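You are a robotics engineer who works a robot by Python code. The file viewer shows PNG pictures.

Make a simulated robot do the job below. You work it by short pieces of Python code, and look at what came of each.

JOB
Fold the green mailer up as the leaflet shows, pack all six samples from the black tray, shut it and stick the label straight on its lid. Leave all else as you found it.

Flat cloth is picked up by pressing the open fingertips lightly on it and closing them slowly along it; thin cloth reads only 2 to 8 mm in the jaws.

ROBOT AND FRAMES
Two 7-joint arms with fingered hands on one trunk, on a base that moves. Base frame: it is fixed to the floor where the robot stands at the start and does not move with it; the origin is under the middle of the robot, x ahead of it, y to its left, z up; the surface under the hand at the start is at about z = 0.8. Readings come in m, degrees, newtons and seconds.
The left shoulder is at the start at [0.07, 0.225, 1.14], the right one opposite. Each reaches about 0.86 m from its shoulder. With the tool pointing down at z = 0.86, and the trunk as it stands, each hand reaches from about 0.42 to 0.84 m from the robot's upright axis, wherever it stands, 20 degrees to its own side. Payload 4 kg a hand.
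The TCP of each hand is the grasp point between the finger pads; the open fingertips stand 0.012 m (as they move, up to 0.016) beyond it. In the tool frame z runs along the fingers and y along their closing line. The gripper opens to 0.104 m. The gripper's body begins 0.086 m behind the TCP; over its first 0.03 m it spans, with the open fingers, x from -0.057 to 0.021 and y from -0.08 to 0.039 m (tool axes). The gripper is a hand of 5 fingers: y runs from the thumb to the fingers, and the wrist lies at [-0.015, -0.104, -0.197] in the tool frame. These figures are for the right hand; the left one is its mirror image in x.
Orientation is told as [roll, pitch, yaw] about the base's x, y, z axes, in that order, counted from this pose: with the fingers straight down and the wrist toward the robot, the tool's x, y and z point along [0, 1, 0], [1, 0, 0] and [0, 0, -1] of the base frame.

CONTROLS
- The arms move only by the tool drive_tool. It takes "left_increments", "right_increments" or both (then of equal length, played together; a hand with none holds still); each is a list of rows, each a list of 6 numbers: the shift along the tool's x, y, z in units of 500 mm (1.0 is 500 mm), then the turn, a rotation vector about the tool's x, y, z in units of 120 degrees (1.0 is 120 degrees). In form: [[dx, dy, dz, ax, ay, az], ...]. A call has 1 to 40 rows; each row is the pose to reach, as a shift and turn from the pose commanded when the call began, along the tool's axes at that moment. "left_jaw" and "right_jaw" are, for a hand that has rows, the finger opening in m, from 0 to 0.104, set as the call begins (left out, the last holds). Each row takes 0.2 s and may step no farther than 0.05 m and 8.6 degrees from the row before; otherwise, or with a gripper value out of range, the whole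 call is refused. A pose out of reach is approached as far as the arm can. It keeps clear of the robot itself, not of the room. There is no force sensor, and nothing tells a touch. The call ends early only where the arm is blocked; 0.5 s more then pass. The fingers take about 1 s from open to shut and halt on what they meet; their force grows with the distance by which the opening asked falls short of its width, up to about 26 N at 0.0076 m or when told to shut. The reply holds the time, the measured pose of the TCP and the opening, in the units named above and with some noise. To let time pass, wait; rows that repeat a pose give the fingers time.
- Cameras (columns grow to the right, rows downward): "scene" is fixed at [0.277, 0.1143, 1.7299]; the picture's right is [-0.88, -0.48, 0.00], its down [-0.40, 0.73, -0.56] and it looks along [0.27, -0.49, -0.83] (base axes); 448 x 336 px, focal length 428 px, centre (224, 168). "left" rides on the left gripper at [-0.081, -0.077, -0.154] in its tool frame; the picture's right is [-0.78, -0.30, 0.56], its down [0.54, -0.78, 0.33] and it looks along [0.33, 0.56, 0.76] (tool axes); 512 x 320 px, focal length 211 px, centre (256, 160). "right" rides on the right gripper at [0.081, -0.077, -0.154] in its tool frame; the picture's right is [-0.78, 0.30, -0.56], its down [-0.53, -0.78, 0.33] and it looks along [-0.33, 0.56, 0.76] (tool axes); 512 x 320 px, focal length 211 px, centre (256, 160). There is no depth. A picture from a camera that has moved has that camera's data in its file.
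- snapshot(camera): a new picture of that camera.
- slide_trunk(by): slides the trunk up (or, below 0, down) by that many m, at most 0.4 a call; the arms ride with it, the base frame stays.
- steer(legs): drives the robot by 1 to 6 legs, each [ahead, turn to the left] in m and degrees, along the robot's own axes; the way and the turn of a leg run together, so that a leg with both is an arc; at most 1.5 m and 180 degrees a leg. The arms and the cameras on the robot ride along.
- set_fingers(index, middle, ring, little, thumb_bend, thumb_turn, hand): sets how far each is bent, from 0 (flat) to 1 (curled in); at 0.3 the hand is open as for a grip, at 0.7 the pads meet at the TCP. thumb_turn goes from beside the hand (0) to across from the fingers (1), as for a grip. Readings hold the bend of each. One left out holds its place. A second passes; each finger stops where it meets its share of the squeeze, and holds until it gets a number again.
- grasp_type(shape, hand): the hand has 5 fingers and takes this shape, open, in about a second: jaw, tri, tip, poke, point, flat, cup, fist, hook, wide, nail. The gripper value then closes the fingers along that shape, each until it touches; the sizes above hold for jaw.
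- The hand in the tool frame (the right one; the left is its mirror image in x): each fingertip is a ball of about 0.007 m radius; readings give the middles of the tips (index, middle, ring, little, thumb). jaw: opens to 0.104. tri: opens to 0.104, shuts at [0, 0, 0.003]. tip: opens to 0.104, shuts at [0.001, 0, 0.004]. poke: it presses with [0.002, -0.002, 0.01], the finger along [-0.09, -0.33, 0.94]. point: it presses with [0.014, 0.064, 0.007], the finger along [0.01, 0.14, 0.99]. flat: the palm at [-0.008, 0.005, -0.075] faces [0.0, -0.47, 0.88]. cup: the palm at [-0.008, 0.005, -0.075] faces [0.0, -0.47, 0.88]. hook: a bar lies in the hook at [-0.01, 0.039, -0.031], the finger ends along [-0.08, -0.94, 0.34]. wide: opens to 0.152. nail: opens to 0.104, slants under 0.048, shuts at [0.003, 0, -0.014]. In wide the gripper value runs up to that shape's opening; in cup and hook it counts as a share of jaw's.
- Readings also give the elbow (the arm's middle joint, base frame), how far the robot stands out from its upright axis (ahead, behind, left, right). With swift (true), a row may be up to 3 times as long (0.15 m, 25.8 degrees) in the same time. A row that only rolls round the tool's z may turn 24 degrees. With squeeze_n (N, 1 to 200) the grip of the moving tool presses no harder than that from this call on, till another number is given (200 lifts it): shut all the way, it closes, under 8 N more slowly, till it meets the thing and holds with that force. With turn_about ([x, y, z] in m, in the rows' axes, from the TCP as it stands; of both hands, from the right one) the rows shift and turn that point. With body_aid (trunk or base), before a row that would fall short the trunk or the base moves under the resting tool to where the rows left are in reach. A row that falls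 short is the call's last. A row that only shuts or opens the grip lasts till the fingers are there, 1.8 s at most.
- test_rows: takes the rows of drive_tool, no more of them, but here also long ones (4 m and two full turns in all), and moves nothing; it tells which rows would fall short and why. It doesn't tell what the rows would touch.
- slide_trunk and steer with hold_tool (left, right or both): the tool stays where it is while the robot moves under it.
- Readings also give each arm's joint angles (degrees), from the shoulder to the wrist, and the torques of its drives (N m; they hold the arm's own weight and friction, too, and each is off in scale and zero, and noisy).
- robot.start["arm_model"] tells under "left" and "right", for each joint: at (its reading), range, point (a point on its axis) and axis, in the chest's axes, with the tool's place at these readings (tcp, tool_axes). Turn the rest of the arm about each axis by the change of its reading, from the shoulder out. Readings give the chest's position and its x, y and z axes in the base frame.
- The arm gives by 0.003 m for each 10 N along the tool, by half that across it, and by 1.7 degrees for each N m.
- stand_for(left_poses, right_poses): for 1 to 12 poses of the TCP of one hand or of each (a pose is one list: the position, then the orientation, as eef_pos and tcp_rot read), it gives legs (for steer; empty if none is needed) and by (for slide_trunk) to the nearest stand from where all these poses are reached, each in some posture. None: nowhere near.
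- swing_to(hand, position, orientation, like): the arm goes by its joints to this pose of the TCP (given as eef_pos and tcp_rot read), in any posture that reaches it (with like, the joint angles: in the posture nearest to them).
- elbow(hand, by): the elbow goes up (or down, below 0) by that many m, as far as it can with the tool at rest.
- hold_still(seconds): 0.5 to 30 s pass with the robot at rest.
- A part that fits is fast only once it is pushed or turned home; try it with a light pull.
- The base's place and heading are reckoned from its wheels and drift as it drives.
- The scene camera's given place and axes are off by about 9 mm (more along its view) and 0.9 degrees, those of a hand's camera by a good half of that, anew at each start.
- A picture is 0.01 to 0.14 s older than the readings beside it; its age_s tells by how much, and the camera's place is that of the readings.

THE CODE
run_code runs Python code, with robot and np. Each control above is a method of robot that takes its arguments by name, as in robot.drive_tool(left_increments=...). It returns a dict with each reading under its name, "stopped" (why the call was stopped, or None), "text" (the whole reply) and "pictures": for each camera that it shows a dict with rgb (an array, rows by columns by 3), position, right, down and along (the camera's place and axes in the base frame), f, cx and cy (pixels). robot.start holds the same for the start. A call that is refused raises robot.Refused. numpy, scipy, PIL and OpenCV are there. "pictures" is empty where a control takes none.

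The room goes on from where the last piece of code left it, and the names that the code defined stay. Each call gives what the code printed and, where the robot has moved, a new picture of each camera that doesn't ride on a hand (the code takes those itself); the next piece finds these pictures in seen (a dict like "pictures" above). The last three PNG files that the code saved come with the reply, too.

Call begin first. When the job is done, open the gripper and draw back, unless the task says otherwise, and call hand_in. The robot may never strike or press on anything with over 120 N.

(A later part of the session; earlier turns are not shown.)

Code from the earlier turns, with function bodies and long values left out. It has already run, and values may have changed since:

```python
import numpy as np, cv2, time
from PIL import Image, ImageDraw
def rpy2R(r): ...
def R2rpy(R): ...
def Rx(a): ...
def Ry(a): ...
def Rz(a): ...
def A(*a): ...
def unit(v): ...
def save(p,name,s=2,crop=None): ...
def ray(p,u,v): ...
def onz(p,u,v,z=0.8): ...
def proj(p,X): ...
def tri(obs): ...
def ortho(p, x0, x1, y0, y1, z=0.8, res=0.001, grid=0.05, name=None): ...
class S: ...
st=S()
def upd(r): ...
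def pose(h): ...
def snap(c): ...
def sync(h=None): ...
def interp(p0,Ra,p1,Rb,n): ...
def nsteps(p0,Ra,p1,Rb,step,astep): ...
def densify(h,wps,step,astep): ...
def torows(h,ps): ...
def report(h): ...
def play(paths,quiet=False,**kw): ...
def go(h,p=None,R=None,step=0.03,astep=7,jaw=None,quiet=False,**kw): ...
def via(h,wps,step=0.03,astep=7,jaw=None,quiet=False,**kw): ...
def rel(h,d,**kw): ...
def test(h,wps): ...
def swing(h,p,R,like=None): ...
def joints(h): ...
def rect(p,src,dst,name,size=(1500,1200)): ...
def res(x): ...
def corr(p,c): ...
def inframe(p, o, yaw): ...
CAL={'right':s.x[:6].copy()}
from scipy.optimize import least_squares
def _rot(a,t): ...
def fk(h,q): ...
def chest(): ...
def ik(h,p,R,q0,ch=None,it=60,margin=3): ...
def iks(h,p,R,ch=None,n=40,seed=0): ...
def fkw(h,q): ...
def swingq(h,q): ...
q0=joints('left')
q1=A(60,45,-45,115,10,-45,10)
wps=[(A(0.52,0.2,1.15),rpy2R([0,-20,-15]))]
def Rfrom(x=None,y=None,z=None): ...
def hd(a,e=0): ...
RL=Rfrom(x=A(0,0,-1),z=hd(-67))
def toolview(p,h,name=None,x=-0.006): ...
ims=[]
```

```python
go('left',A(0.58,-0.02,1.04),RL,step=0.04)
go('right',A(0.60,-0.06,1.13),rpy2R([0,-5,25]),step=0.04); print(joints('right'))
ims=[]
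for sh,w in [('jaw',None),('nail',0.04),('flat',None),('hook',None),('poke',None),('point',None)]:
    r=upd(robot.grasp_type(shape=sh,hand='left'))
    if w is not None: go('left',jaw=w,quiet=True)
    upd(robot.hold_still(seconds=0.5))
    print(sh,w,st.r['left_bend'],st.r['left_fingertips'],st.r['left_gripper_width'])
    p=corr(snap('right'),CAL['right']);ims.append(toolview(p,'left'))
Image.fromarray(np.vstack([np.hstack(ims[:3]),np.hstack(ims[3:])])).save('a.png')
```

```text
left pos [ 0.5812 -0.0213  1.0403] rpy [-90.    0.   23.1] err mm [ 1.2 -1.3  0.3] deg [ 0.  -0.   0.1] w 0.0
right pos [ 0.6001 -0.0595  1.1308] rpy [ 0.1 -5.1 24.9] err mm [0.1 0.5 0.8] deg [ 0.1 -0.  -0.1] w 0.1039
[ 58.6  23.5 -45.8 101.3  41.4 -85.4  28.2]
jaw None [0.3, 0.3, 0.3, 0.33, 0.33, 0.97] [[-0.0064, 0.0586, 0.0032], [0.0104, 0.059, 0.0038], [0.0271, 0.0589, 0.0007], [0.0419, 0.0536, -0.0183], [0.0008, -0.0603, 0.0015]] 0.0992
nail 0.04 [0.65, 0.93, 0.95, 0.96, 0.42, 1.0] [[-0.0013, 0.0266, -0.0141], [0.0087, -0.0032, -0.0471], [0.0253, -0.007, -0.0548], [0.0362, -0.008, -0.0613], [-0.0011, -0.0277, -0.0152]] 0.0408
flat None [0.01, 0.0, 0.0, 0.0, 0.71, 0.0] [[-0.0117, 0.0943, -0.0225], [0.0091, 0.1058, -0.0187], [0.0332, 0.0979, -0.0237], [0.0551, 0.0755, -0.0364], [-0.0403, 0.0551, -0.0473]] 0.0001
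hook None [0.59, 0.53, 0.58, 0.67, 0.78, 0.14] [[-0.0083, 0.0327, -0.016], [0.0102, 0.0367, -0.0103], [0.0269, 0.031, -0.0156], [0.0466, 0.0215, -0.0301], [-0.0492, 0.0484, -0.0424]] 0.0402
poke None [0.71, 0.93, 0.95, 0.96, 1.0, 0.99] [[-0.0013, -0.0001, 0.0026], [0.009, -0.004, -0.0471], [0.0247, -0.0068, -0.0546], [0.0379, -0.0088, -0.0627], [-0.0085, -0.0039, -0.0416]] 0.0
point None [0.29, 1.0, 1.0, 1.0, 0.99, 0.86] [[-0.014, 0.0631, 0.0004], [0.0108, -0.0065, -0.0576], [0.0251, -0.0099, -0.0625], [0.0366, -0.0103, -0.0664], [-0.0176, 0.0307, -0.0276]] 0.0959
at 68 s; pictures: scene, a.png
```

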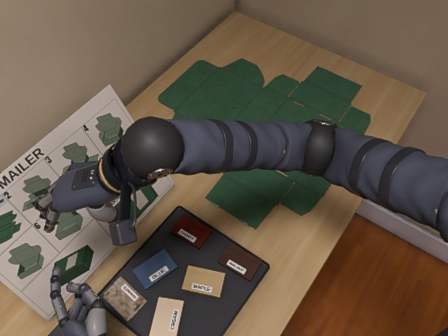

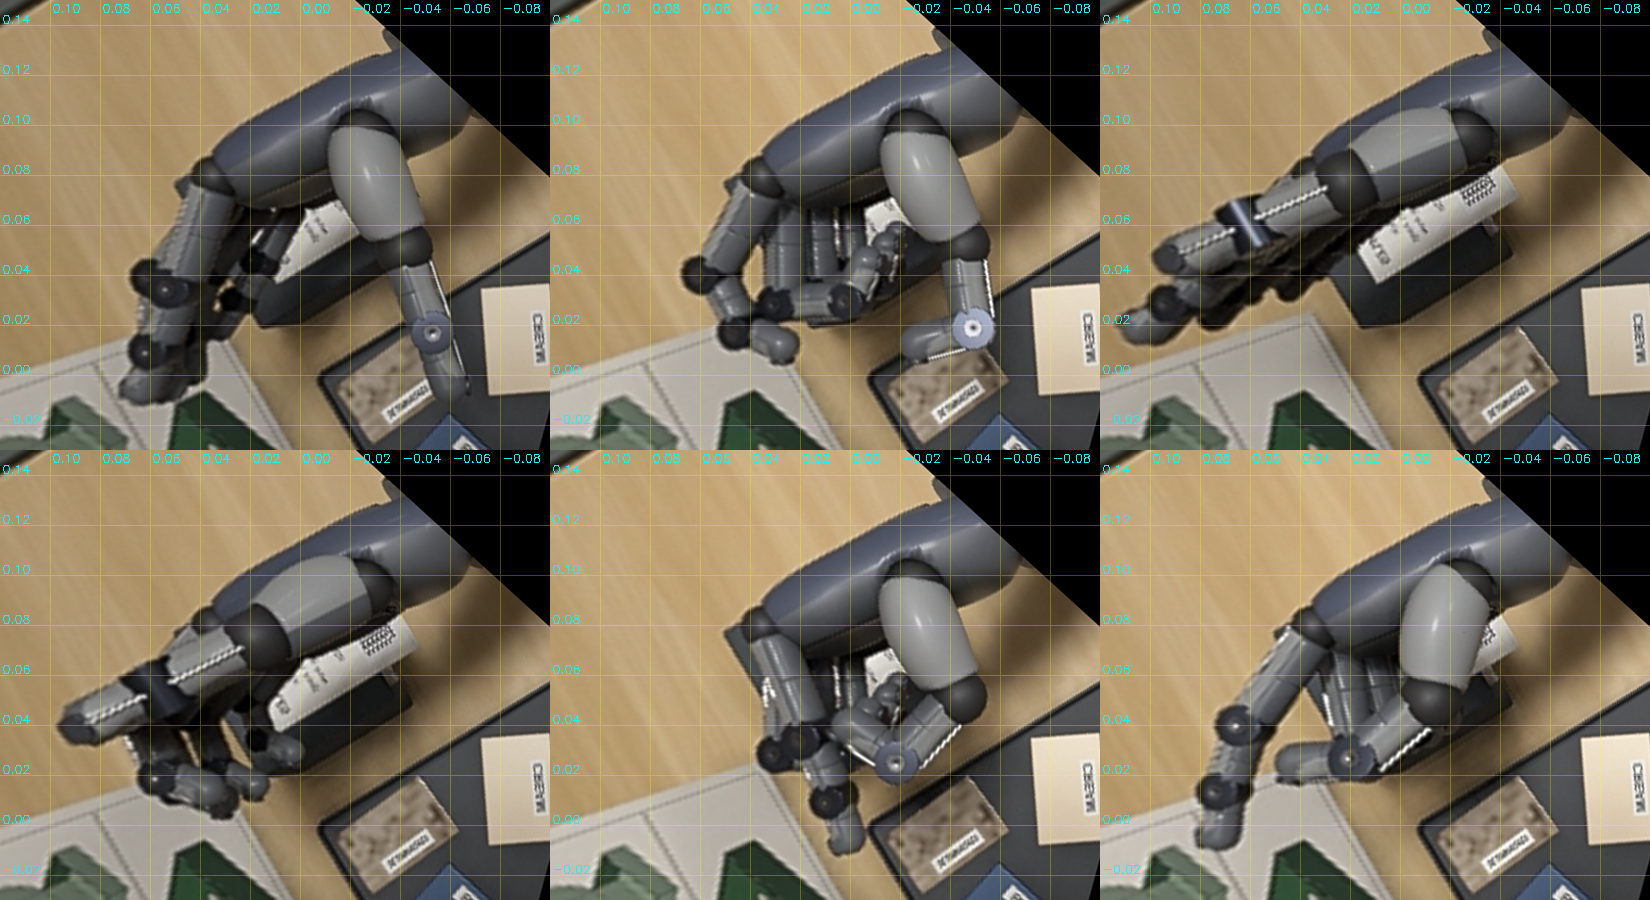

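```python
upd(robot.grasp_type(shape='jaw',hand='left'))
go('right',A(0.48,-0.2,1.08),rpy2R([0,0,15]),step=0.04)
go('left',A(0.48,0.2,1.08),rpy2R([0,0,-15]),step=0.04)
for h,sg in (('left',1),('right',-1)):
    print(test(h,[(A(0.38,0.16*sg,0.98),rpy2R([0,5,-25*sg]))])[:200])
    go(h,A(0.38,0.16*sg,0.98),rpy2R([0,5,-25*sg]),step=0.04); print(joints(h),st.r[h+'_elbow'])
print(st.r['stands out'])
```

```text
right pos [ 0.481  -0.2006  1.0808] rpy [ 0.1 -0.5 15.2] err mm [ 1.  -0.6  0.8] deg [ 0.2 -0.5  0.2] w 0.1039
left pos [0.4802 0.2002 1.08  ] rpy [ -0.2   0.  -15.1] err mm [0.2 0.2 0. ] deg [-0.2  0.1 -0.1] w 0.1014
every row is in reach
left fingertips at the last pose, as now bent (base frame): [[0.43, 0.13, 0.973], [0.438, 0.145, 0.971], [0.446, 0.159, 0.975], [0.448, 0.175, 0.992], [0.326, 0.185, 0.983]]
left pos [0.3799 0.1617 0.9804] rpy [  0.    5.2 -25.1] err mm [-0.1  1.7  0.4] deg [ 0.1  0.2 -0.1] w 0.1014
[ 33.8  57.8 -58.2 137.7  35.6 -74.4  46.3] [0.1835, 0.4944, 1.1597]
every row is in reach
right fingertips at the last pose, as now bent (base frame): [[0.43, -0.13, 0.972], [0.438, -0.145, 0.971], [0.445, -0.161, 0.975], [0.451, -0.174, 0.994], [0.327, -0.185, 0.983]
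right pos [ 0.3827 -0.159   0.9806] rpy [-0.1  4.8 25.1] err mm [2.7 1.  0.6] deg [-0.  -0.2  0.1] w 0.1039
[ 21.7  51.5 -44.1 137.5  33.7 -79.9  38.4] [0.1632, -0.4771, 1.1139]
[0.463, 0.27, 0.567, 0.551]
at 76 s; pictures: scene
```

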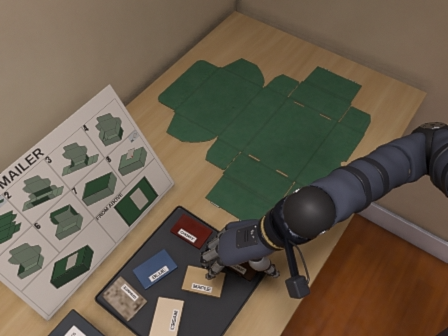

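```python
for h in ('left','right'):
    r=upd(robot.elbow(hand=h,by=-0.14)); print(r['stopped'],joints(h),st.r[h+'_elbow'])
print(st.r['stands out'],chest()[0])
```

```text
None [  3.4  29.1 -18.7 137.9  26.9 -94.4  14.2] [0.1058, 0.3778, 1.0213]
None [  -1.7    6.5   -6.7  137.6   15.4 -103.1   -8.5] [0.0779, -0.2587, 0.981]
[0.462, 0.27, 0.454, 0.314] [0.0005 0.0011 1.3095]
at 80 s; pictures: scene
```

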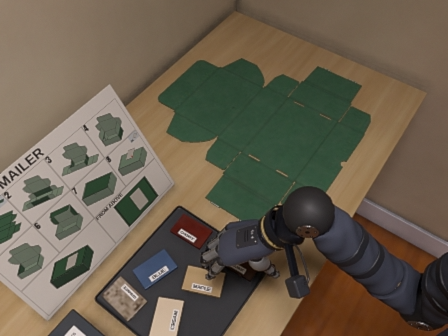

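```python
r=upd(robot.steer(legs=[[0,-98.5],[0.385,0],[0,81]])); print(r['stopped'],r['robot x, y, heading']); sync()
print(r['text'])
```

```text
None [-0.0715, -0.3814, -17.9]
time_s: 89.8
left_eef_pos: [0.342, -0.3492, 0.9806]
left_tcp_rot: [0.1, 4.9, -42.9]
left_gripper_width: 0.1014
left_shape: jaw
left_bend: [0.31, 0.3, 0.3, 0.34, 0.3, 0.97]
left_fingertips: [[-0.0068, 0.0583, 0.0021], [0.0107, 0.059, 0.0039], [0.0266, 0.0611, -0.0008], [0.0422, 0.0542, -0.0173], [-0.0005, -0.0599, 0.002]]
left_joint angles: [3.4, 29.3, -19.0, 137.9, 26.8, -94.3, 14.3]
left_joint torques: [9.79, 4.54, 3.68, 4.42, -0.3, 0.56, -0.08]
left_elbow: [0.1502, -0.0575, 1.0212]
right_eef_pos: [0.2444, -0.6543, 0.9797]
right_tcp_rot: [-0.1, 4.9, 7.0]
right_gripper_width: 0.1039
right_shape: jaw
right_bend: [0.3, 0.3, 0.3, 0.3, 0.3, 0.97]
right_fingertips: [[0.0056, 0.0579, 0.0032], [-0.0107, 0.0589, 0.0044], [-0.028, 0.0596, -0.0002], [-0.0433, 0.0569, -0.0194], [0.0002, -0.0584, 0.0013]]
right_joint angles: [-1.6, 6.8, -6.8, 137.6, 15.4, -103.2, -8.3]
right_joint torques: [5.43, 0.34, 1.53, 6.11, 0.26, 0.75, -0.16]
right_elbow: [-0.0748, -0.6605, 0.9807]
trunk travel left (down, up): [-0.804, 0.136]
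robot x, y, heading: [-0.0715, -0.3814, -17.9]
stands out: [0.462, 0.27, 0.453, 0.317]
chest position: [-0.0686, -0.3848, 1.3088]
chest axes: [[0.9511, -0.309, 0.0], [0.309, 0.9511, 0.0001], [0.0, -0.0001, 1.0]]
at 90 s; pictures: scene
```

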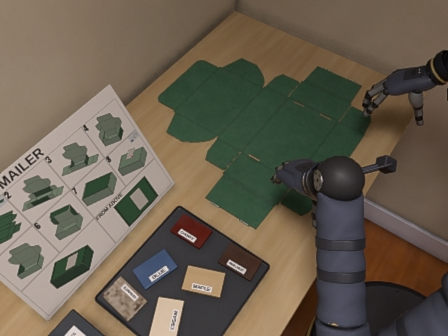

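```python
lib6=r'''
def _mir(P): return [(u,-v) for u,v in P]
_ear=[(0.086,0.124),(0.086,0.197),(0.090,0.201),(0.146,0.201),(0.158,0.176),(0.162,0.124)]
_wing=[(0.167,0.115),(0.171,0.132),(0.180,0.147),(0.195,0.162),(0.213,0.176),(0.235,0.189),(0.292,0.189),(0.318,0.115)]
PAN={'base':(None,None,None,[(-0.082,-0.127),(-0.082,0.127),(0.082,0.127),(0.082,-0.127)]),
 'front':('base',(-0.082,0),(0,1),[(-0.082,-0.124),(-0.164,-0.124),(-0.164,-0.011),(-0.156,-0.008),(-0.153,0),(-0.156,0.008),(-0.164,0.011),(-0.164,0.124),(-0.082,0.124)]),
 'back':('base',(0.082,0),(0,-1),[(0.082,-0.124),(0.164,-0.124),(0.164,0.124),(0.082,0.124)]),
 'lid':('back',(0.164,0),(0,-1),[(0.164,-0.115),(0.326,-0.115),(0.326,0.115),(0.164,0.115)]),
 'tuck':('lid',(0.326,0),(0,-1),[(0.326,-0.11),(0.386,-0.11),(0.397,-0.105),(0.402,-0.094),(0.402,0.094),(0.397,0.105),(0.386,0.11),(0.326,0.11)])}
for sfx,sg in (('L',1),('R',-1)):
    m=(lambda P:P) if sg>0 else _mir
    PAN['fe'+sfx]=('front',(0,0.124*sg),(sg,0),m([(-u,v) for u,v in _ear]))
    PAN['be'+sfx]=('back',(0,0.124*sg),(sg,0),m(_ear))
    PAN['wing'+sfx]=('lid',(0,0.115*sg),(sg,0),m(_wing))
    PAN['side'+sfx]=('base',(0,0.127*sg),(sg,0),m([(-0.083,0.127),(-0.083,0.210),(0.083,0.210),(0.083,0.127)]))
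    PAN['strip'+sfx]=('side'+sfx,(0,0.210*sg),(sg,0),m([(-0.079,0.210),(-0.079,0.217),(0.079,0.217),(0.079,0.210)]))
    PAN['in'+sfx]=('strip'+sfx,(0,0.217*sg),(sg,0),m([(-0.079,0.217),(-0.076,0.297),(0.076,0.297),(0.079,0.217)]))
def panT(ang):
    T={}
    for k,(par,pt,ax,poly) in PAN.items():
        if par is None: T[k]=(np.eye(3),np.zeros(3));continue
        R,t=T[par];Q=_rot(A(*ax,0),np.radians(ang.get(k,0)));c=A(*pt,0)
        T[k]=(R@Q,R@(c-Q@c)+t)
    return T
box=S();box.o=A(0.4633,-0.6407,0.8035);box.yaw=-7.5;box.ang={}
def W(*p):
    p=np.array(p[0] if len(p)==1 else p,float);return box.o+p@Rz(box.yaw).T
def Mf(p): return (np.array(p)-box.o)@Rz(box.yaw)
def WR(R): return Rz(box.yaw)@R
def Wrpy(*r): return WR(rpy2R(r))
def ppt(k,u,v,n=0,ang=None):
    R,t=panT(box.ang if ang is None else ang)[k];return R@A(u,v,n)+t
def overlay(p,name=None,s=2.5,ang=None,crop=None,pts=(),draw=True):
    im=cv2.resize(np.asarray(p['rgb']).astype(np.uint8),None,fx=s,fy=s,interpolation=cv2.INTER_CUBIC)
    T=panT(box.ang if ang is None else ang)
    if draw:
      for k,(par,pt,ax,poly) in PAN.items():
        R,t=T[k];P=W(np.array([R@A(u,v,0)+t for u,v in poly]))
        for a,b in zip(P,np.roll(P,1,0)):
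            if min((a-p['position'])@p['along'],(b-p['position'])@p['along'])<0.02: continue
            uv=(proj(p,np.array([a,b]))*s-0.5)*8
            cv2.line(im,tuple(int(x) for x in uv[0]),tuple(int(x) for x in uv[1]),(255,255,0),1,cv2.LINE_AA,3)
    for X in pts:
        uv=proj(p,X)*s;cv2.circle(im,(int(uv[0]),int(uv[1])),4,(255,0,255),1,cv2.LINE_AA)
    if crop: im=im[int(crop[1]*s):int(crop[3]*s),int(crop[0]*s):int(crop[2]*s)]
    if name: Image.fromarray(im).save(name)
    return im
def greenness(p):
    f=np.asarray(p['rgb']).astype(np.float32)+4
    return (f[...,1]-f[...,0])/(f[...,1]+f[...,0])
def goM(h,p,R=None,**kw): return go(h,W(p),None if R is None else WR(R),**kw)
def viaM(h,wps,**kw): return via(h,[(W(p),None if R is None else WR(R)) for p,R in wps],**kw)
def cmdM(h): return Mf(st.cmd[h][0]),Rz(-box.yaw)@st.cmd[h][1]
def tips(h):
    p,R=pose(h);return p+np.array(st.r[h+'_fingertips'])@R.T
def info(h): print(h,'q',np.round(joints(h)),'elbowM',Mf(st.r[h+'_elbow']),'tcpM',Mf(pose(h)[0]))
'''
open('lib6.py','w').write(lib6); exec(lib6)
cal=[]
for h,L in (('right',[((-0.1,-0.12,0.2),(0,-5,20)),((0.0,-0.1,0.2),(0,-15,50)),((-0.05,-0.02,0.16),(0,-10,-10)),((-0.18,-0.15,0.2),(0,0,10))]),
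            ('left',[((-0.1,0.2,0.2),(0,-5,-25)),((0.02,0.12,0.2),(0,-15,-55)),((-0.05,0.1,0.16),(0,-10,-5)),((-0.15,0.28,0.2),(0,0,-25))])):
    for p,rpy in L:
        goM(h,p,rpy2R(rpy),step=0.04,quiet=True);upd(robot.hold_still(seconds=0.5));cal.append((h,snap(h)));info(h)
ims=[overlay(corr(p,CAL['right']) if h=='right' else p,s=1.2) for h,p in cal]
Image.fromarray(np.vstack([np.hstack(ims[i:i+2]) for i in (0,2,4,6)])).save('a.png')
```

```text
right q [ 13.  18.   0. 117.  36. -89. -16.] elbowM [-0.4589 -0.1671  0.2054] tcpM [-0.1011 -0.1218  0.1988]
right q [ 32.  17.  -3.  85.  61. -84. -51.] elbowM [-0.3722 -0.177   0.2452] tcpM [-0.0018 -0.1009  0.2017]
right q [ 15.  10. -27. 113.  -6. -80.  29.] elbowM [-0.4435 -0.1152  0.1941] tcpM [-0.0516 -0.0226  0.1619]
right q [  2.  38.  -1. 130.  42. -85.   7.] elbowM [-0.5419 -0.2536  0.2481] tcpM [-0.1802 -0.1505  0.2012]
left q [ 13.  17. -29. 131.   8. -93.  23.] elbowM [-0.3484  0.464   0.2001] tcpM [-0.0993  0.1984  0.2012]
left q [ 30.  18. -29. 100.  40. -65. -10.] elbowM [-0.2658  0.4492  0.2378] tcpM [0.0195 0.1211 0.201 ]
left q [ 25.   7. -50. 107. -14. -91.  53.] elbowM [-0.2982  0.3883  0.2142] tcpM [-0.0501  0.0985  0.1596]
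left q [  9.  43. -28. 142.  24. -89.  38.] elbowM [-0.3552  0.5968  0.2642] tcpM [-0.1509  0.2812  0.1996]
at 108 s; pictures: scene, a.png
```

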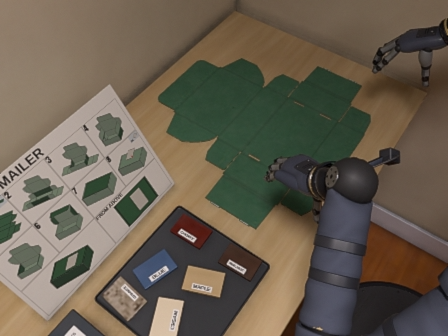

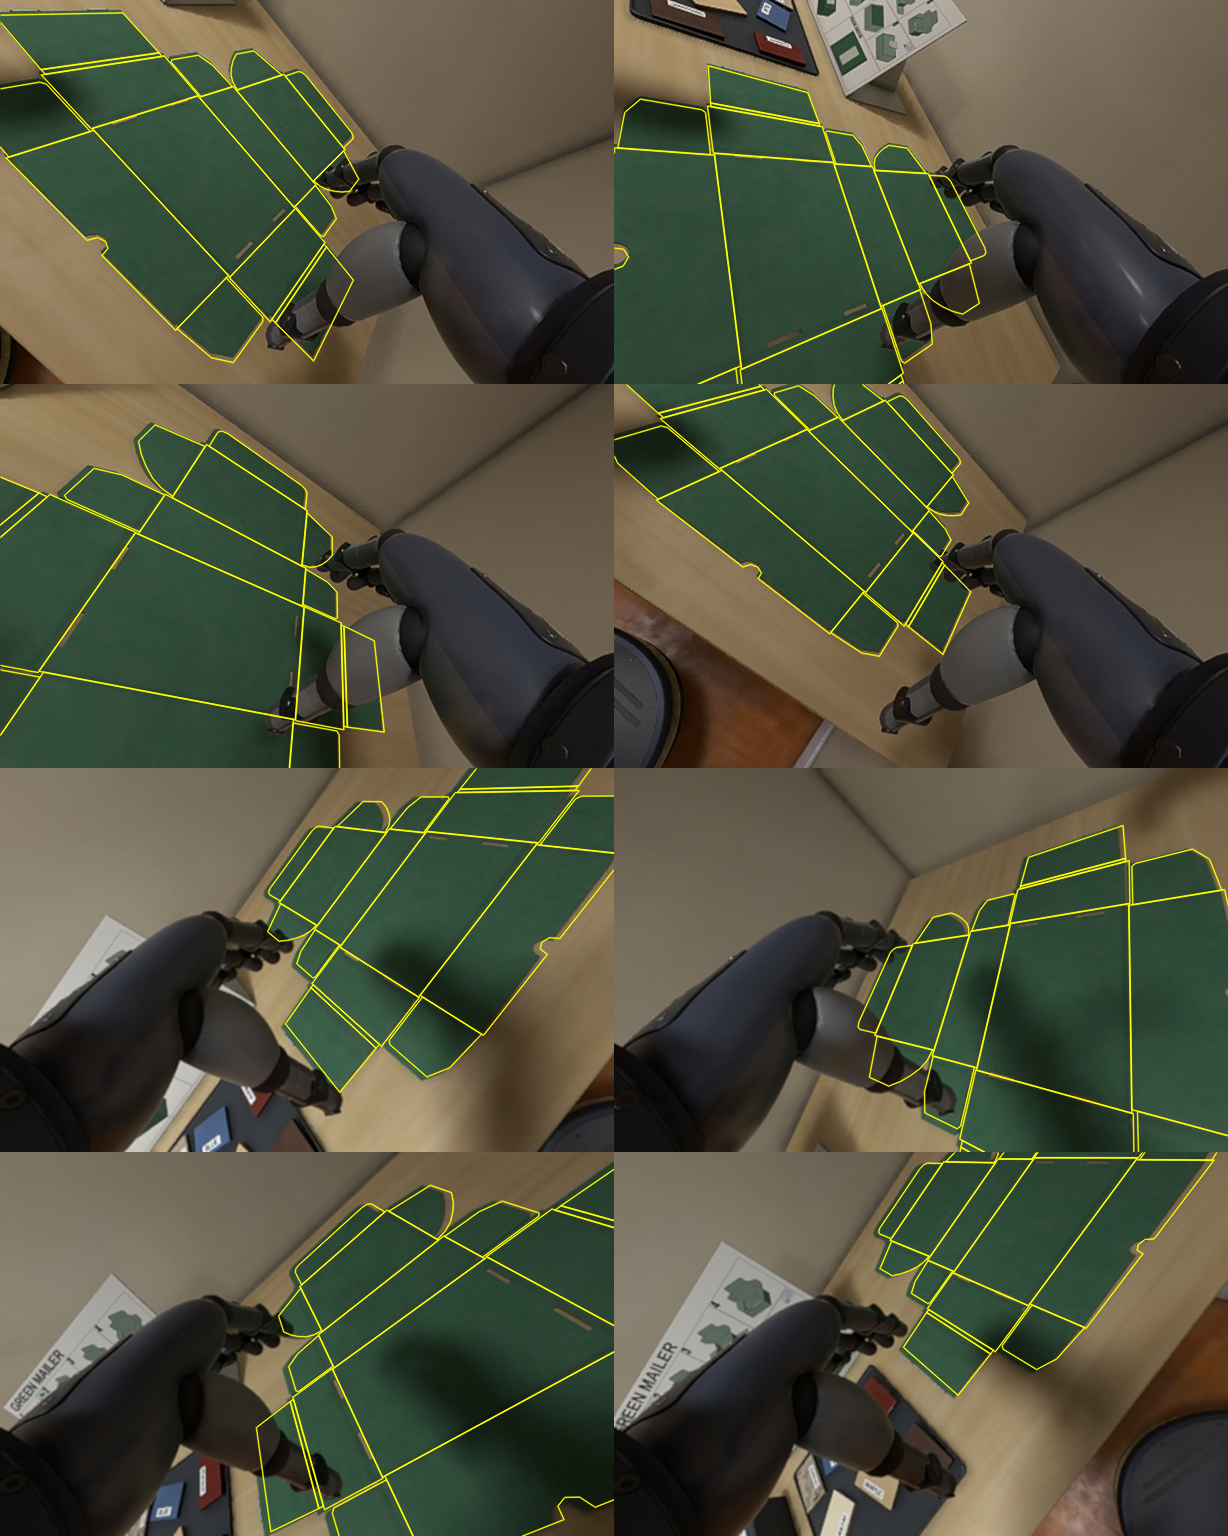

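```python
lib7=r'''
from scipy.ndimage import map_coordinates
def contour_samples():
    out=[]
    polys={k:np.float32(v[3]) for k,v in PAN.items()}
    for k,P in polys.items():
        for a,b in zip(P,np.roll(P,-1,0)):
            L=np.linalg.norm(b-a)
            if L<0.012: continue
            d=(b-a)/L;n=np.array([d[1],-d[0]])
            for t in np.arange(0.004,L-0.003,0.008):
                x=a+d*t
                nn=n if cv2.pointPolygonTest(P,tuple(map(float,x+n*0.001)),False)<0 else -n
                if any(cv2.pointPolygonTest(Q,tuple(map(float,x+nn*e)),False)>=0 for Q in polys.values() for e in (0.002,0.008)): continue
                if k.startswith('in') and abs(nn[1])>0.9 and 0.022<abs(x[0])<0.065: continue
                out.append((k,x,d,nn))
    return out
CS=contour_samples()
def find_edges(p,X,D,N,rng=8):
    f=np.asarray(p['rgb']).astype(np.float32)
    g=greenness(p);uv=proj(p,X);d=proj(p,X+D*0.001)-uv;d/=np.linalg.norm(d,axis=1)[:,None]
    n=np.stack([d[:,1],-d[:,0]],1);n*=np.sign(((proj(p,X+N*0.001)-uv)*n).sum(1))[:,None]
    ts=np.arange(-rng-3,rng+3.01,0.25);res=[];H,Wd=g.shape
    for i in range(len(X)):
        if (X[i]-p['position'])@p['along']<0.05: continue
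        if not(rng+3<uv[i,0]<Wd-rng-3 and rng+3<uv[i,1]<H-rng-3): continue
        Q=uv[i]+ts[:,None]*n[i]-0.5
        gg=map_coordinates(g,[Q[:,1],Q[:,0]],order=1);rr=map_coordinates(f[...,0],[Q[:,1],Q[:,0]],order=1)
        sc=gg[:-20]-gg[20:];j=int(np.argmax(sc))
        if gg[j]<0.08 or gg[j+20]>-0.04 or rr[j+20]<rr[j]+25: continue
        seg=rr[j:j+21];mid=(seg[0]+seg[-1])/2;k=int(np.argmax(seg>mid))
        if k==0: continue
        t=ts[j+k-1]+0.25*(mid-seg[k-1])/(seg[k]-seg[k-1])
        res.append((i,uv[i]+t*n[i],n[i]))
    return res
'''
open('lib7.py','w').write(lib7); exec(lib7)
X0=np.array([[*x,0] for k,x,d,n in CS]);D0=np.array([[*d,0] for k,x,d,n in CS]);N0=np.array([[*n,0] for k,x,d,n in CS])
obs=cal+[('scene',seen['scene'])]
# params: o(3),yaw,scale,grow,right6,left6,scene6
x=np.r_[box.o,box.yaw,1,0,CAL['right'],np.zeros(12)]
idx={'right':slice(6,12),'left':slice(12,18),'scene':slice(18,24)}
def pts(x): return x[:3]+(X0*x[4]+N0*x[5])@Rz(x[3]).T
for it,rg in enumerate((10,6,4,3)):
    E=[find_edges(corr(p,x[idx[h]]),pts(x),D0@Rz(x[3]).T,N0@Rz(x[3]).T,rg) for h,p in obs]
    E=[(np.array([e[0] for e in L]),np.array([e[1] for e in L]),np.array([e[2] for e in L])) for L in E]
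    def res(y):
        x=y[:24];P=pts(x);r=[]
        for j,((h,p),(I,U,Nn)) in enumerate(zip(obs,E)):
            q=corr(corr(p,x[idx[h]]),y[24+6*j:30+6*j]);r.append(((proj(q,P[I])-U)*Nn).sum(1)/1.0)
        e=y[24:].reshape(-1,6)
        return np.r_[np.concatenate(r),x[6:9]/0.004,x[9:12]/0.4,x[12:15]/0.004,x[15:18]/0.4,x[18:21]/0.015,x[21:24]/1.0,(e[:,:3]/0.0007).ravel(),(e[:,3:]/0.08).ravel(),x[5]/0.001]
    s=least_squares(res,np.r_[x,np.zeros(6*len(obs))],loss='soft_l1',x_scale='jac');x=s.x[:24]
    print([len(e[0]) for e in E],np.sqrt(np.mean(s.fun**2)))
print(x[:6]);print(x[6:].reshape(3,6));print(np.sqrt(np.diag(np.linalg.inv(s.jac.T@s.jac)))[:18])
```

```text
[169, 91, 135, 153, 175, 110, 127, 134, 205] 0.8201190557198477
[174, 99, 139, 160, 183, 110, 133, 151, 219] 0.23449804429075818
[181, 100, 140, 168, 185, 111, 135, 153, 220] 0.20144980277537575
[181, 101, 140, 169, 187, 111, 135, 153, 220] 0.20138084842708662
[ 0.4639 -0.6355  0.8044 -7.2191  0.997   0.0006]
[[ 0.0004 -0.0019  0.002   0.218  -0.3422 -0.1613]
 [ 0.0044 -0.0026  0.0026 -0.2685  0.2626  0.6004]
 [ 0.0057  0.0018  0.0005  0.7523  0.0872  0.3472]]
[0.0011 0.001  0.0039 0.1795 0.0052 0.0002 0.0021 0.0021 0.0018 0.1308 0.1155 0.1378 0.0022 0.0022 0.0018 0.1332 0.1199 0.1368]
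at 108 s; pictures: none, as the robot has not moved
```

```python
CAL={h:x[idx[h]].copy() for h in idx}; box.o=x[:3].copy(); box.yaw=x[3]; xcal=x.copy()
def cs(c): return corr(snap(c),CAL[c])
upd(robot.grasp_type(shape='poke',hand='right'))
goM('right',(-0.2,-0.05,0.03),rpy2R([0,0,10]));info('right')
for z in np.arange(0.014,-0.001,-0.0015):
    goM('right',(-0.2,-0.05,z),quiet=True)
    T=np.array(st.r['right_joint torques']);
    print(round(z,4),Mf(pose('right')[0])[2].round(4),Mf(fkw('right',joints('right'))[0])[2].round(4),st.r['right_fingertips'][0],Mf(tips('right')[0])[2].round(4),T)
goM('right',(-0.2,-0.05,0.03))
```

```text
right pos [ 0.259  -0.6612  0.8353] rpy [ 0.4 -0.   2.5] err mm [-0.2 -1.3  0.9] deg [ 0.4  0.  -0.3] w 0.0
right q [-12.  23. -19. 118.  13. -62.   7.] elbowM [-0.5985 -0.1653  0.2028] tcpM [-0.2    -0.0513  0.0309]
0.014 0.0153 0.0163 [0.003, -0.0002, 0.0033] 0.012 [ 4.35  2.27  2.07  6.73 -0.08  0.82 -0.16]
0.0125 0.0131 0.014 [0.003, -0.0002, 0.0033] 0.0098 [ 4.67  1.81  1.77  6.98 -0.03  0.79 -0.17]
0.011 0.0118 0.0122 [0.003, -0.0002, 0.0033] 0.0085 [ 4.69  1.81  2.31  7.1  -0.04  0.73 -0.16]
0.0095 0.0107 0.0112 [0.003, -0.0002, 0.0033] 0.0074 [ 4.72  1.77  1.78  6.86 -0.01  0.75 -0.17]
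0.008 0.0073 0.0085 [0.003, -0.0002, 0.0033] 0.004 [ 4.86  1.78  2.08  7.2   0.    0.78 -0.18]
0.0065 0.0072 0.0074 [0.003, -0.0002, 0.0033] 0.0039 [ 5.01  1.52  1.97  7.45 -0.04  0.78 -0.2 ]
0.005 0.0071 0.0068 [0.0016, -0.0016, 0.0032] 0.0039 [ 3.75  2.15  1.97  6.11 -0.2   0.51 -0.2 ]
0.0035 0.0074 0.0073 [0.0023, 0.0, 0.0029] 0.0045 [ 2.53  3.33  1.91  5.01 -0.11 -0.02 -0.18]
0.002 0.0069 0.0055 [0.0024, -0.0009, 0.0034] 0.0035 [ 2.15  2.89  1.39  4.19 -0.06  0.02 -0.27]
0.0005 0.0071 0.0061 [0.0024, -0.0009, 0.0034] 0.0037 [ 0.85  3.1   0.97  2.72 -0.02 -0.55 -0.25]
right pos [ 0.2589 -0.6607  0.8334] rpy [0.3 0.  2.5] err mm [-0.3 -0.8 -1. ] deg [ 0.3  0.  -0.3] w 0.0
at 119 s; pictures: scene
```

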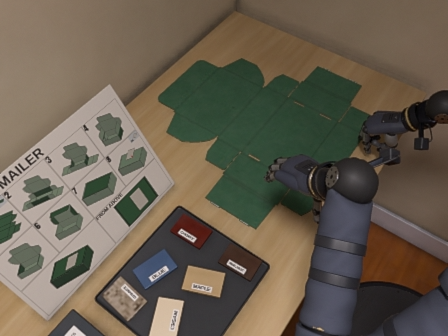

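```python
lib8=r'''
def wrench(h,tau0,tau=None):
    # outside force on the TCP (mailer frame) from the change of the drive torques
    q=joints(h);t,T,P,X=fk(h,q);c,C=chest()
    J=np.cross(X,t-P)
    d=np.array(st.r[h+'_joint torques'] if tau is None else tau)-tau0
    w=A(0.4,0.4,0.6,0.6,3,3,4)
    F=np.linalg.lstsq(J*w[:,None],-d*w,rcond=None)[0]
    return Rz(-box.yaw)@C@F
def tau(h): return np.array(st.r[h+'_joint torques'])
def descend(h,z1,dz=0.001,fmax=5,verbose=True,d=(0,0,-1)):
    p,R=cmdM(h);t0=None;log=[];d=unit(d);n=int(round(abs(z1)/dz))
    for i in range(1,n+1):
        goM(h,p+d*dz*i,quiet=True)
        if t0 is None: t0=tau(h)
        F=wrench(h,t0);m=Mf(pose(h)[0]);log.append((cmdM(h)[0],m,F))
        if verbose: print(np.round(cmdM(h)[0]*1000,1),np.round((m-cmdM(h)[0])*1000,1),np.round(F,1))
        if -F@d>fmax: break
    return log
'''
open('lib8.py','w').write(lib8); exec(lib8)
goM('right',(-0.13,-0.05,0.03),quiet=True);goM('right',(-0.13,-0.05,0.014),quiet=True)
descend('right',0.011,fmax=7)
goM('right',(-0.13,-0.05,0.03))
```

```text
[-130.  -50.   13.] [ 0.2 -2.1 -1.1] [0. 0. 0.]
[-130.  -50.   12.] [ 0.  -2.  -0.3] [ 1.3  0.1 -2.3]
[-130.  -50.   11.] [-0.5 -1.7 -0.6] [ 1.1 -0.  -1.6]
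[-130.  -50.   10.] [-0.5 -1.6  0.4] [ 2.1  0.7 -3. ]
[-130.  -50.    9.] [ 0.5 -1.3  1.8] [ 1.5  0.7 -1.8]
[-130.  -50.    8.] [ 0.7 -1.3  2.7] [0.8 0.6 1.1]
[-130.  -50.    7.] [ 0.7 -1.5  3.6] [3.4 0.8 0.5]
[-130.  -50.    6.] [ 0.6 -1.3  4.6] [2.  0.4 3.3]
[-130.  -50.    5.] [ 3.  -0.3  3.2] [3.7 0.8 2.5]
[-130.  -50.    4.] [ 1.9 -0.6  1.2] [1.9 0.2 1.9]
[-130.  -50.    3.] [ 2.3 -0.2  2.2] [2.9 0.3 1.8]
right pos [ 0.328  -0.6694  0.8344] rpy [ 0.3 -0.   2.4] err mm [-0.6 -0.7 -0. ] deg [ 0.3  0.  -0.4] w 0.0
at 127 s; pictures: scene
```

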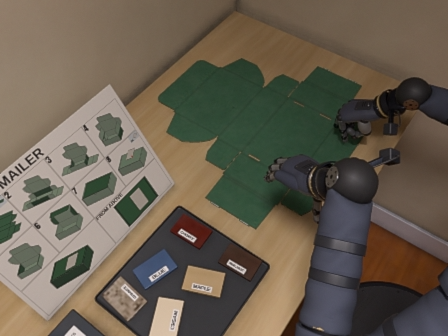

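```python
goM('right',(-0.17,-0.07,0.06),rpy2R([0,0,0]),quiet=True)
upd(robot.grasp_type(shape='nail',hand='right')); go('right',jaw=0.04,quiet=True); upd(robot.hold_still(seconds=0.5))
print(st.r['right_bend'],st.r['right_fingertips'])
goM('left',(0.035,0.08,0.08),rpy2R([0,0,-50]),jaw=0.06,step=0.04); info('left')
goM('left',(0.035,0.08,0.016),quiet=True); print(st.r['left_fingertips'])
descend('left',0.009,dz=0.0015,fmax=9); print(Mf(tips('left')))
a=overlay(cs('left'),s=2,pts=tips('left')); b=overlay(cs('right'),s=2,pts=tips('right'))
Image.fromarray(np.vstack([a,b])).save('a.png')
```

```text
[0.64, 0.93, 0.95, 0.96, 0.42, 1.0] [[0.001, 0.0273, -0.0138], [-0.0094, -0.0037, -0.0466], [-0.025, -0.0079, -0.0552], [-0.0356, -0.0076, -0.0621], [0.001, -0.0277, -0.0147]]
left pos [ 0.5073 -0.559   0.8848] rpy [ -0.2   0.  -57.3] err mm [-1.4  1.5  0.4] deg [-0.1  0.2 -0.1] w 0.0594
left q [ 39.  12. -46.  75.  35. -59.   0.] elbowM [-0.2294  0.4016  0.2605] tcpM [0.0335 0.0813 0.0804]
[[-0.0061, 0.0366, 0.0043], [0.0108, 0.0366, 0.0041], [0.027, 0.0373, -0.0006], [0.0413, 0.0391, -0.0119], [0.0007, -0.0374, 0.003]]
[35.  80.  14.5] [-1.6  0.8 -0.1] [0. 0. 0.]
[35. 80. 13.] [-0.6  0.3  0.6] [-0.  -1.2 -0.9]
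[35.  80.  11.5] [-0.7 -0.2  0.4] [-0.5 -0.4 -0.5]
[35. 80. 10.] [-0.3 -0.6  0.2] [ 0.5 -0.9 -0.3]
[35.  80.   8.5] [-1.1 -0.8  2.3] [-1.1 -0.9  2.4]
[35. 80.  7.] [-0.9 -0.6  3.4] [-1.1 -1.   5.3]
[[0.0529 0.0474 0.0062]
 [0.0652 0.0591 0.0063]
 [0.0788 0.0681 0.011 ]
 [0.0909 0.0759 0.0222]
 [0.0099 0.1086 0.007 ]]
at 137 s; pictures: scene, a.png
```

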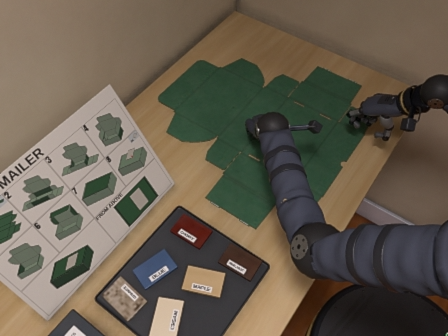

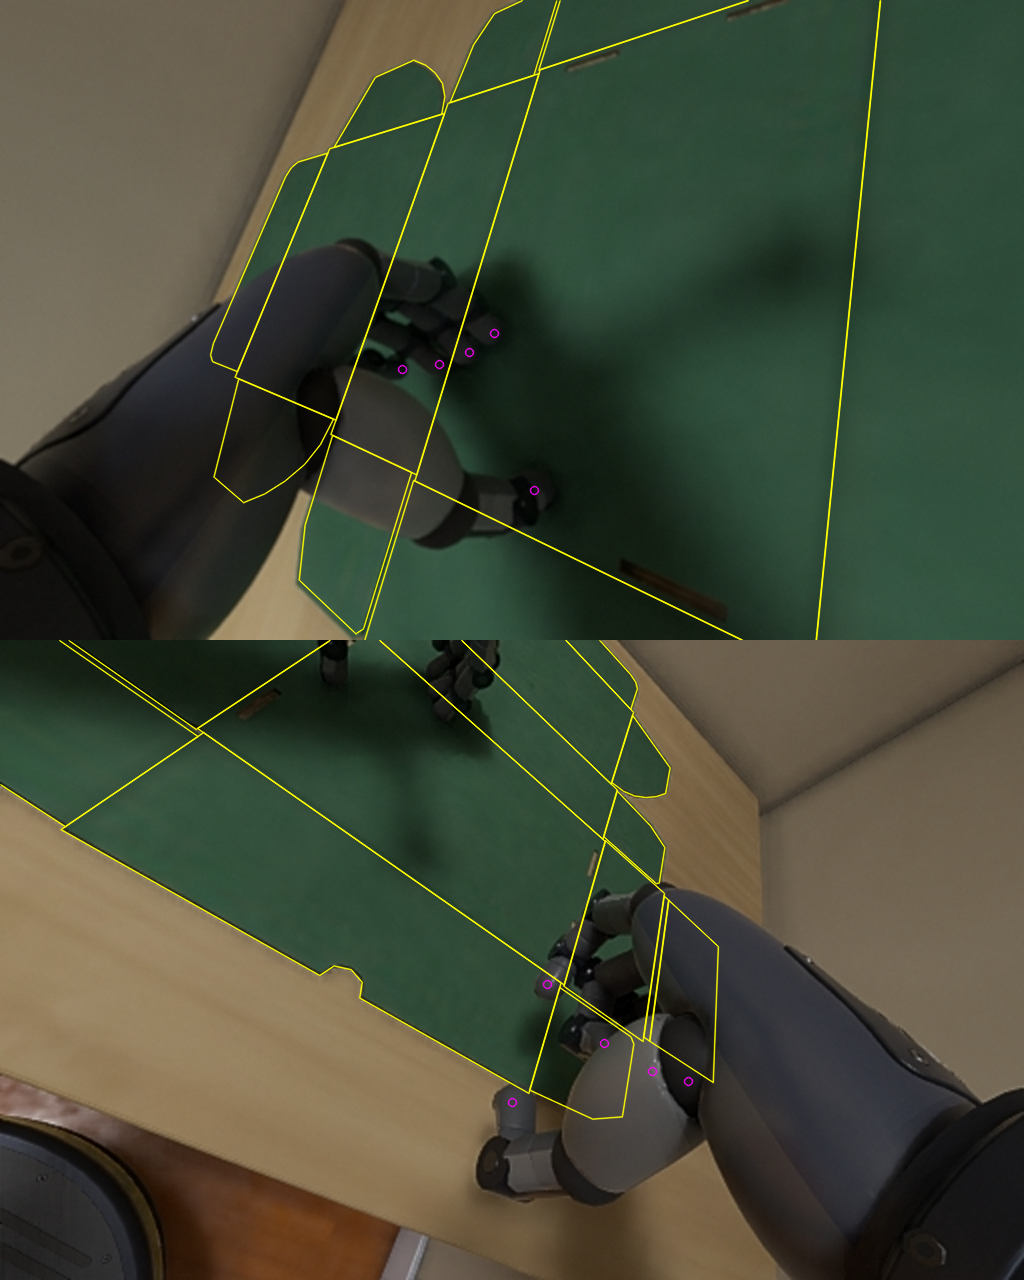

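```python
goM('left',(0.035,0.08,0.006),quiet=True)
upd(robot.set_fingers(hand='right',index=0,middle=0,ring=0,little=0)); upd(robot.hold_still(seconds=0.5))
print(st.r['right_bend'],st.r['right_fingertips'])
TH=np.array(st.r['right_fingertips'][4])
def tipgo(h,tip,off,R,**kw): return goM(h,np.array(tip)-R@off,R,**kw)
R=rpy2R([0,0,0])
tipgo('right',(-0.182,-0.05,0.014),TH,R)
descend('right',0.012,dz=0.001,fmax=3.5); print(Mf(tips('right')))
a=overlay(cs('left'),s=2,draw=False); b=overlay(cs('right'),s=2,draw=False)
Image.fromarray(np.vstack([a,b])).save('a.png')
```

```text
[0.08, 0.3, 0.41, 0.5, 0.43, 1.0] [[0.0113, 0.0884, -0.0178], [-0.0098, 0.0611, -0.0061], [-0.0291, 0.0482, -0.011], [-0.0445, 0.0399, -0.0247], [0.001, -0.0277, -0.0147]]
right pos [ 0.3038 -0.6678  0.8028] rpy [-0.   0.2 -7.3] err mm [-0.6 -1.1 -0.9] deg [ 0.   0.2 -0.1] w 0.1102
[-154.3  -51.    -1.7] [ 0.4 -0.5 -1.3] [0. 0. 0.]
[-154.3  -51.    -2.7] [ 0.1 -0.4 -0.2] [-0.2  0.2  0.3]
[-154.3  -51.    -3.7] [-0.8 -0.7  0.8] [-0.7  0.2  0.8]
[-154.3  -51.    -4.7] [-1.4 -0.4  0.5] [-0.1  0.5 -0.6]
[-154.3  -51.    -5.7] [-0.6  0.2 -0.6] [-0.7  0.3  0.5]
[-154.3  -51.    -6.7] [-0.5 -0.6 -0. ] [-1.2  0.2  1.5]
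[-154.3  -51.    -7.7] [-0.2 -0.3 -0.1] [ 0.3  0.4 -0.7]
[-154.3  -51.    -8.7] [ 0.6 -0.1  1.1] [-1.1  0.4  1.4]
[-154.3  -51.    -9.7] [-0.2 -2.  -0.3] [-0.3  0.4  0.2]
[-154.3  -51.   -10.7] [-0.2 -1.6  1.1] [-0.6  0.1  0.4]
[-154.3  -51.   -11.7] [-0.2 -0.2  0.6] [-0.1  0.6  2.2]
[-154.3  -51.   -12.7] [ 1.3 -0.6  2.1] [-1.8  0.4  5. ]
[[-0.0571 -0.0404  0.0142]
 [-0.0467 -0.0628  0.0089]
 [-0.0559 -0.0846  0.0131]
 [-0.0778 -0.1036  0.0252]
 [-0.1807 -0.0505  0.0042]]
at 149 s; pictures: scene, a.png
```

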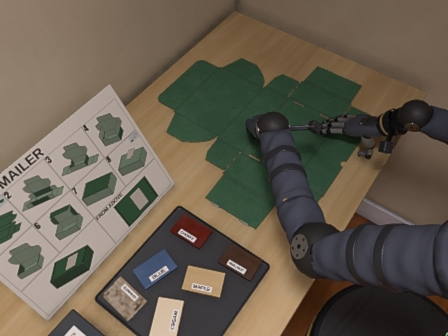

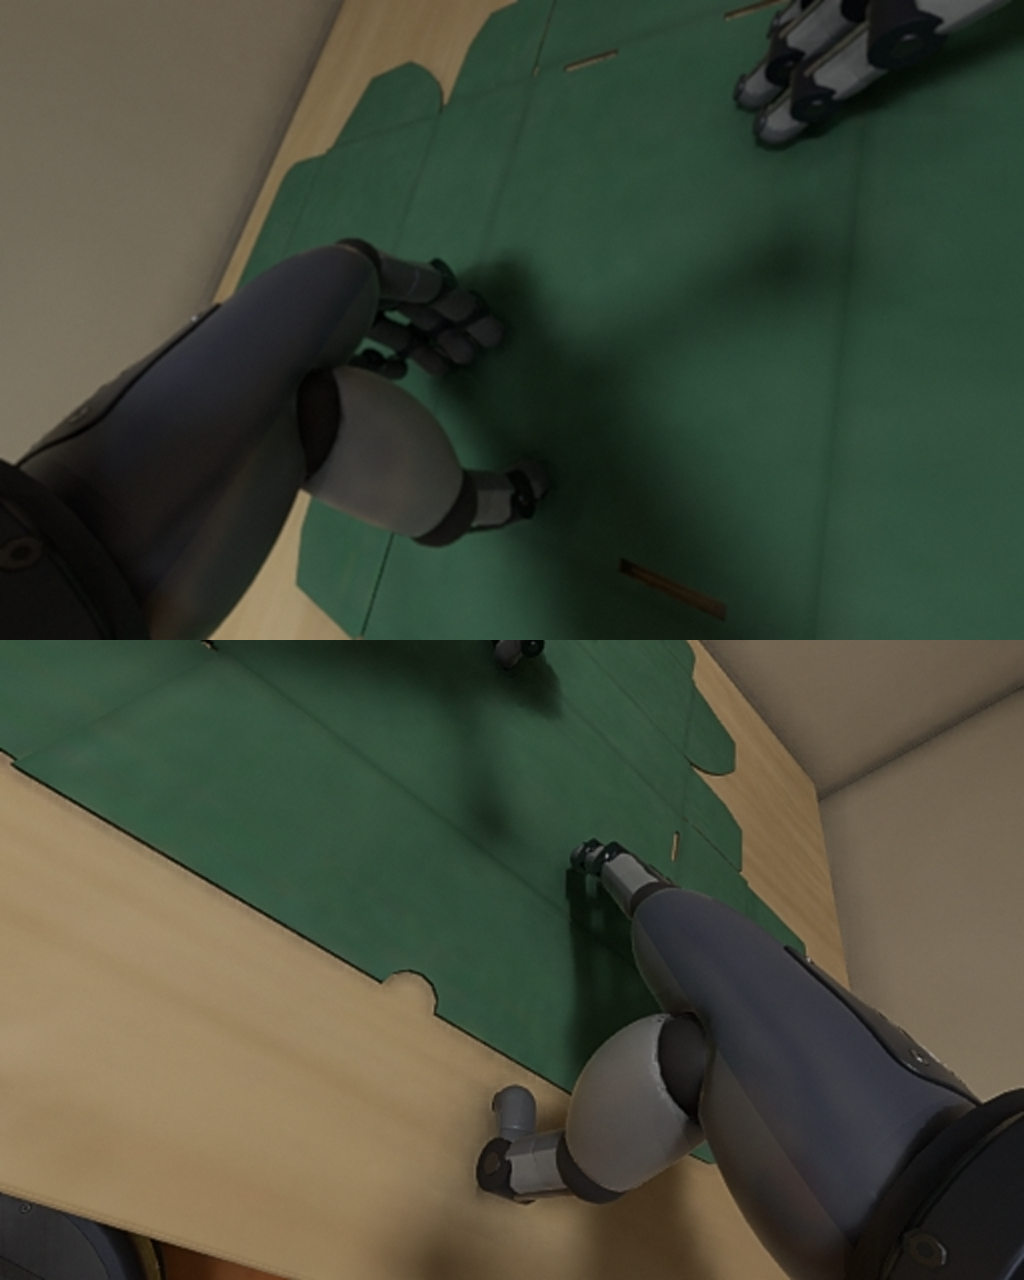

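```python
print(st.r['right_fingertips'])
goM('right',(-0.1543,-0.051,-0.0118),quiet=True)
ims=[]
for k in range(3):
    descend('right',0.006 if k==0 else 0.004,dz=0.002,fmax=8,d=(1,0,0)); print(Mf(tips('right')[4]))
    ims.append(overlay(cs('right'),s=5,draw=False,crop=(140,150,270,290)))
Image.fromarray(np.hstack(ims)).save('a.png')
```

```text
[[0.0113, 0.0958, -0.0251], [-0.0111, 0.1063, -0.0199], [-0.0329, 0.0971, -0.024], [-0.0519, 0.0752, -0.0361], [0.001, -0.0277, -0.0147]]
[-152.3  -51.   -11.8] [ 0.4 -1.7 -0.5] [0. 0. 0.]
[-150.3  -51.   -11.8] [-0.1 -0.8  0.4] [ 0.7  0.1 -0.5]
[-148.3  -51.   -11.8] [-0.3 -0.5  1.3] [ 1.1  0.4 -1.3]
[-0.1762 -0.0504  0.0043]
[-146.3  -51.   -11.8] [ 0.3 -0.4  0.1] [0. 0. 0.]
[-144.3  -51.   -11.8] [ 0.7 -2.1  0.9] [ 0.4 -0.1 -2.1]
[-0.1713 -0.052   0.0039]
[-142.3  -51.   -11.8] [ 0.5 -0.6  1.8] [0. 0. 0.]
[-140.3  -51.   -11.8] [-0.1 -0.3  1.4] [-1.5 -0.2  2.6]
[-0.1688 -0.0498  0.0049]
at 154 s; pictures: scene, a.png
```

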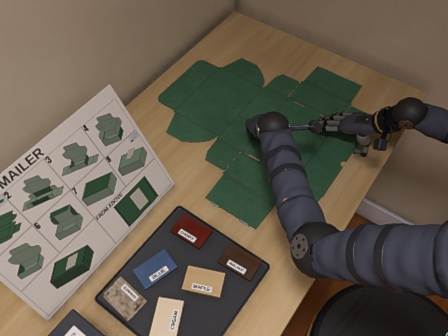

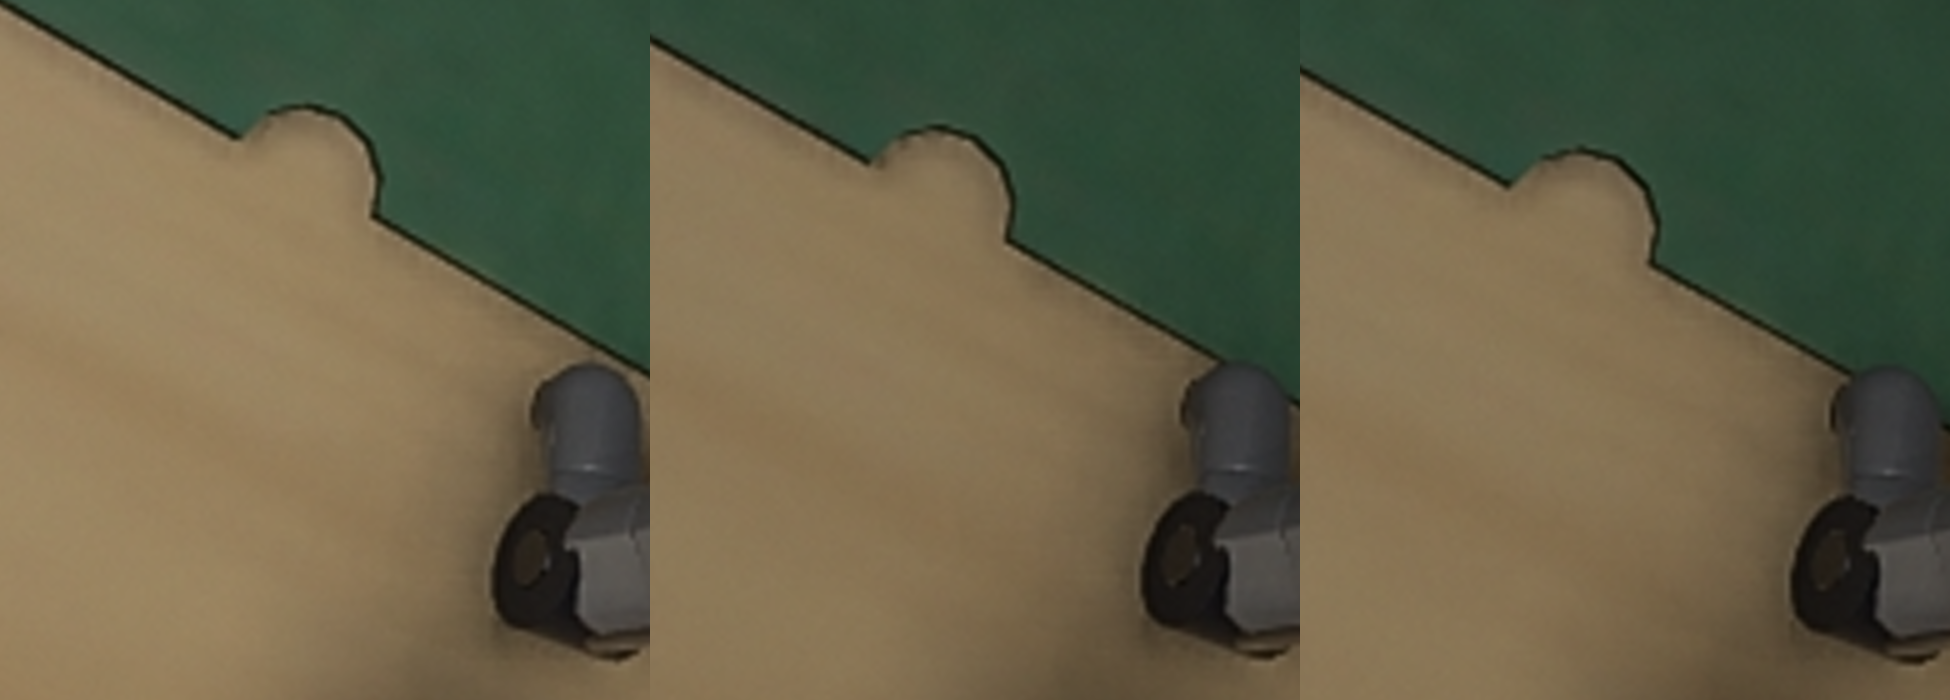

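```python
descend('right',0.002,dz=0.001,fmax=8,d=(1,0,0)); print(Mf(tips('right')[4]),st.r['right_fingertips'][4])
p0,R=cmdM('right')
wps=[]
for a in np.arange(1,13,1.5):
    wps.append((p0+A(0.082*(1-np.cos(np.radians(a))),0,0.082*np.sin(np.radians(a))),R))
viaM('right',wps);print(Mf(tips('right')[4]))
a=overlay(cs('left'),s=2); b=overlay(cs('right'),s=2)
Image.fromarray(np.vstack([a,b])).save('a.png')
```

```text
[-139.3  -51.   -11.8] [-0.8 -1.2  1.5] [0. 0. 0.]
[-138.3  -51.   -11.8] [-1.5 -1.3  1.6] [-1.5 -0.4  2.7]
[-0.1683 -0.0508  0.0051] [0.0014, -0.0285, -0.0152]
right pos [ 0.322  -0.6702  0.8097] rpy [ 0.1  0.2 -7.5] err mm [ 0.1 -1.3  0.7] deg [ 0.1  0.2 -0.3] w 0.1099
[-0.1647 -0.0511  0.0204]
at 156 s; pictures: scene, a.png
```

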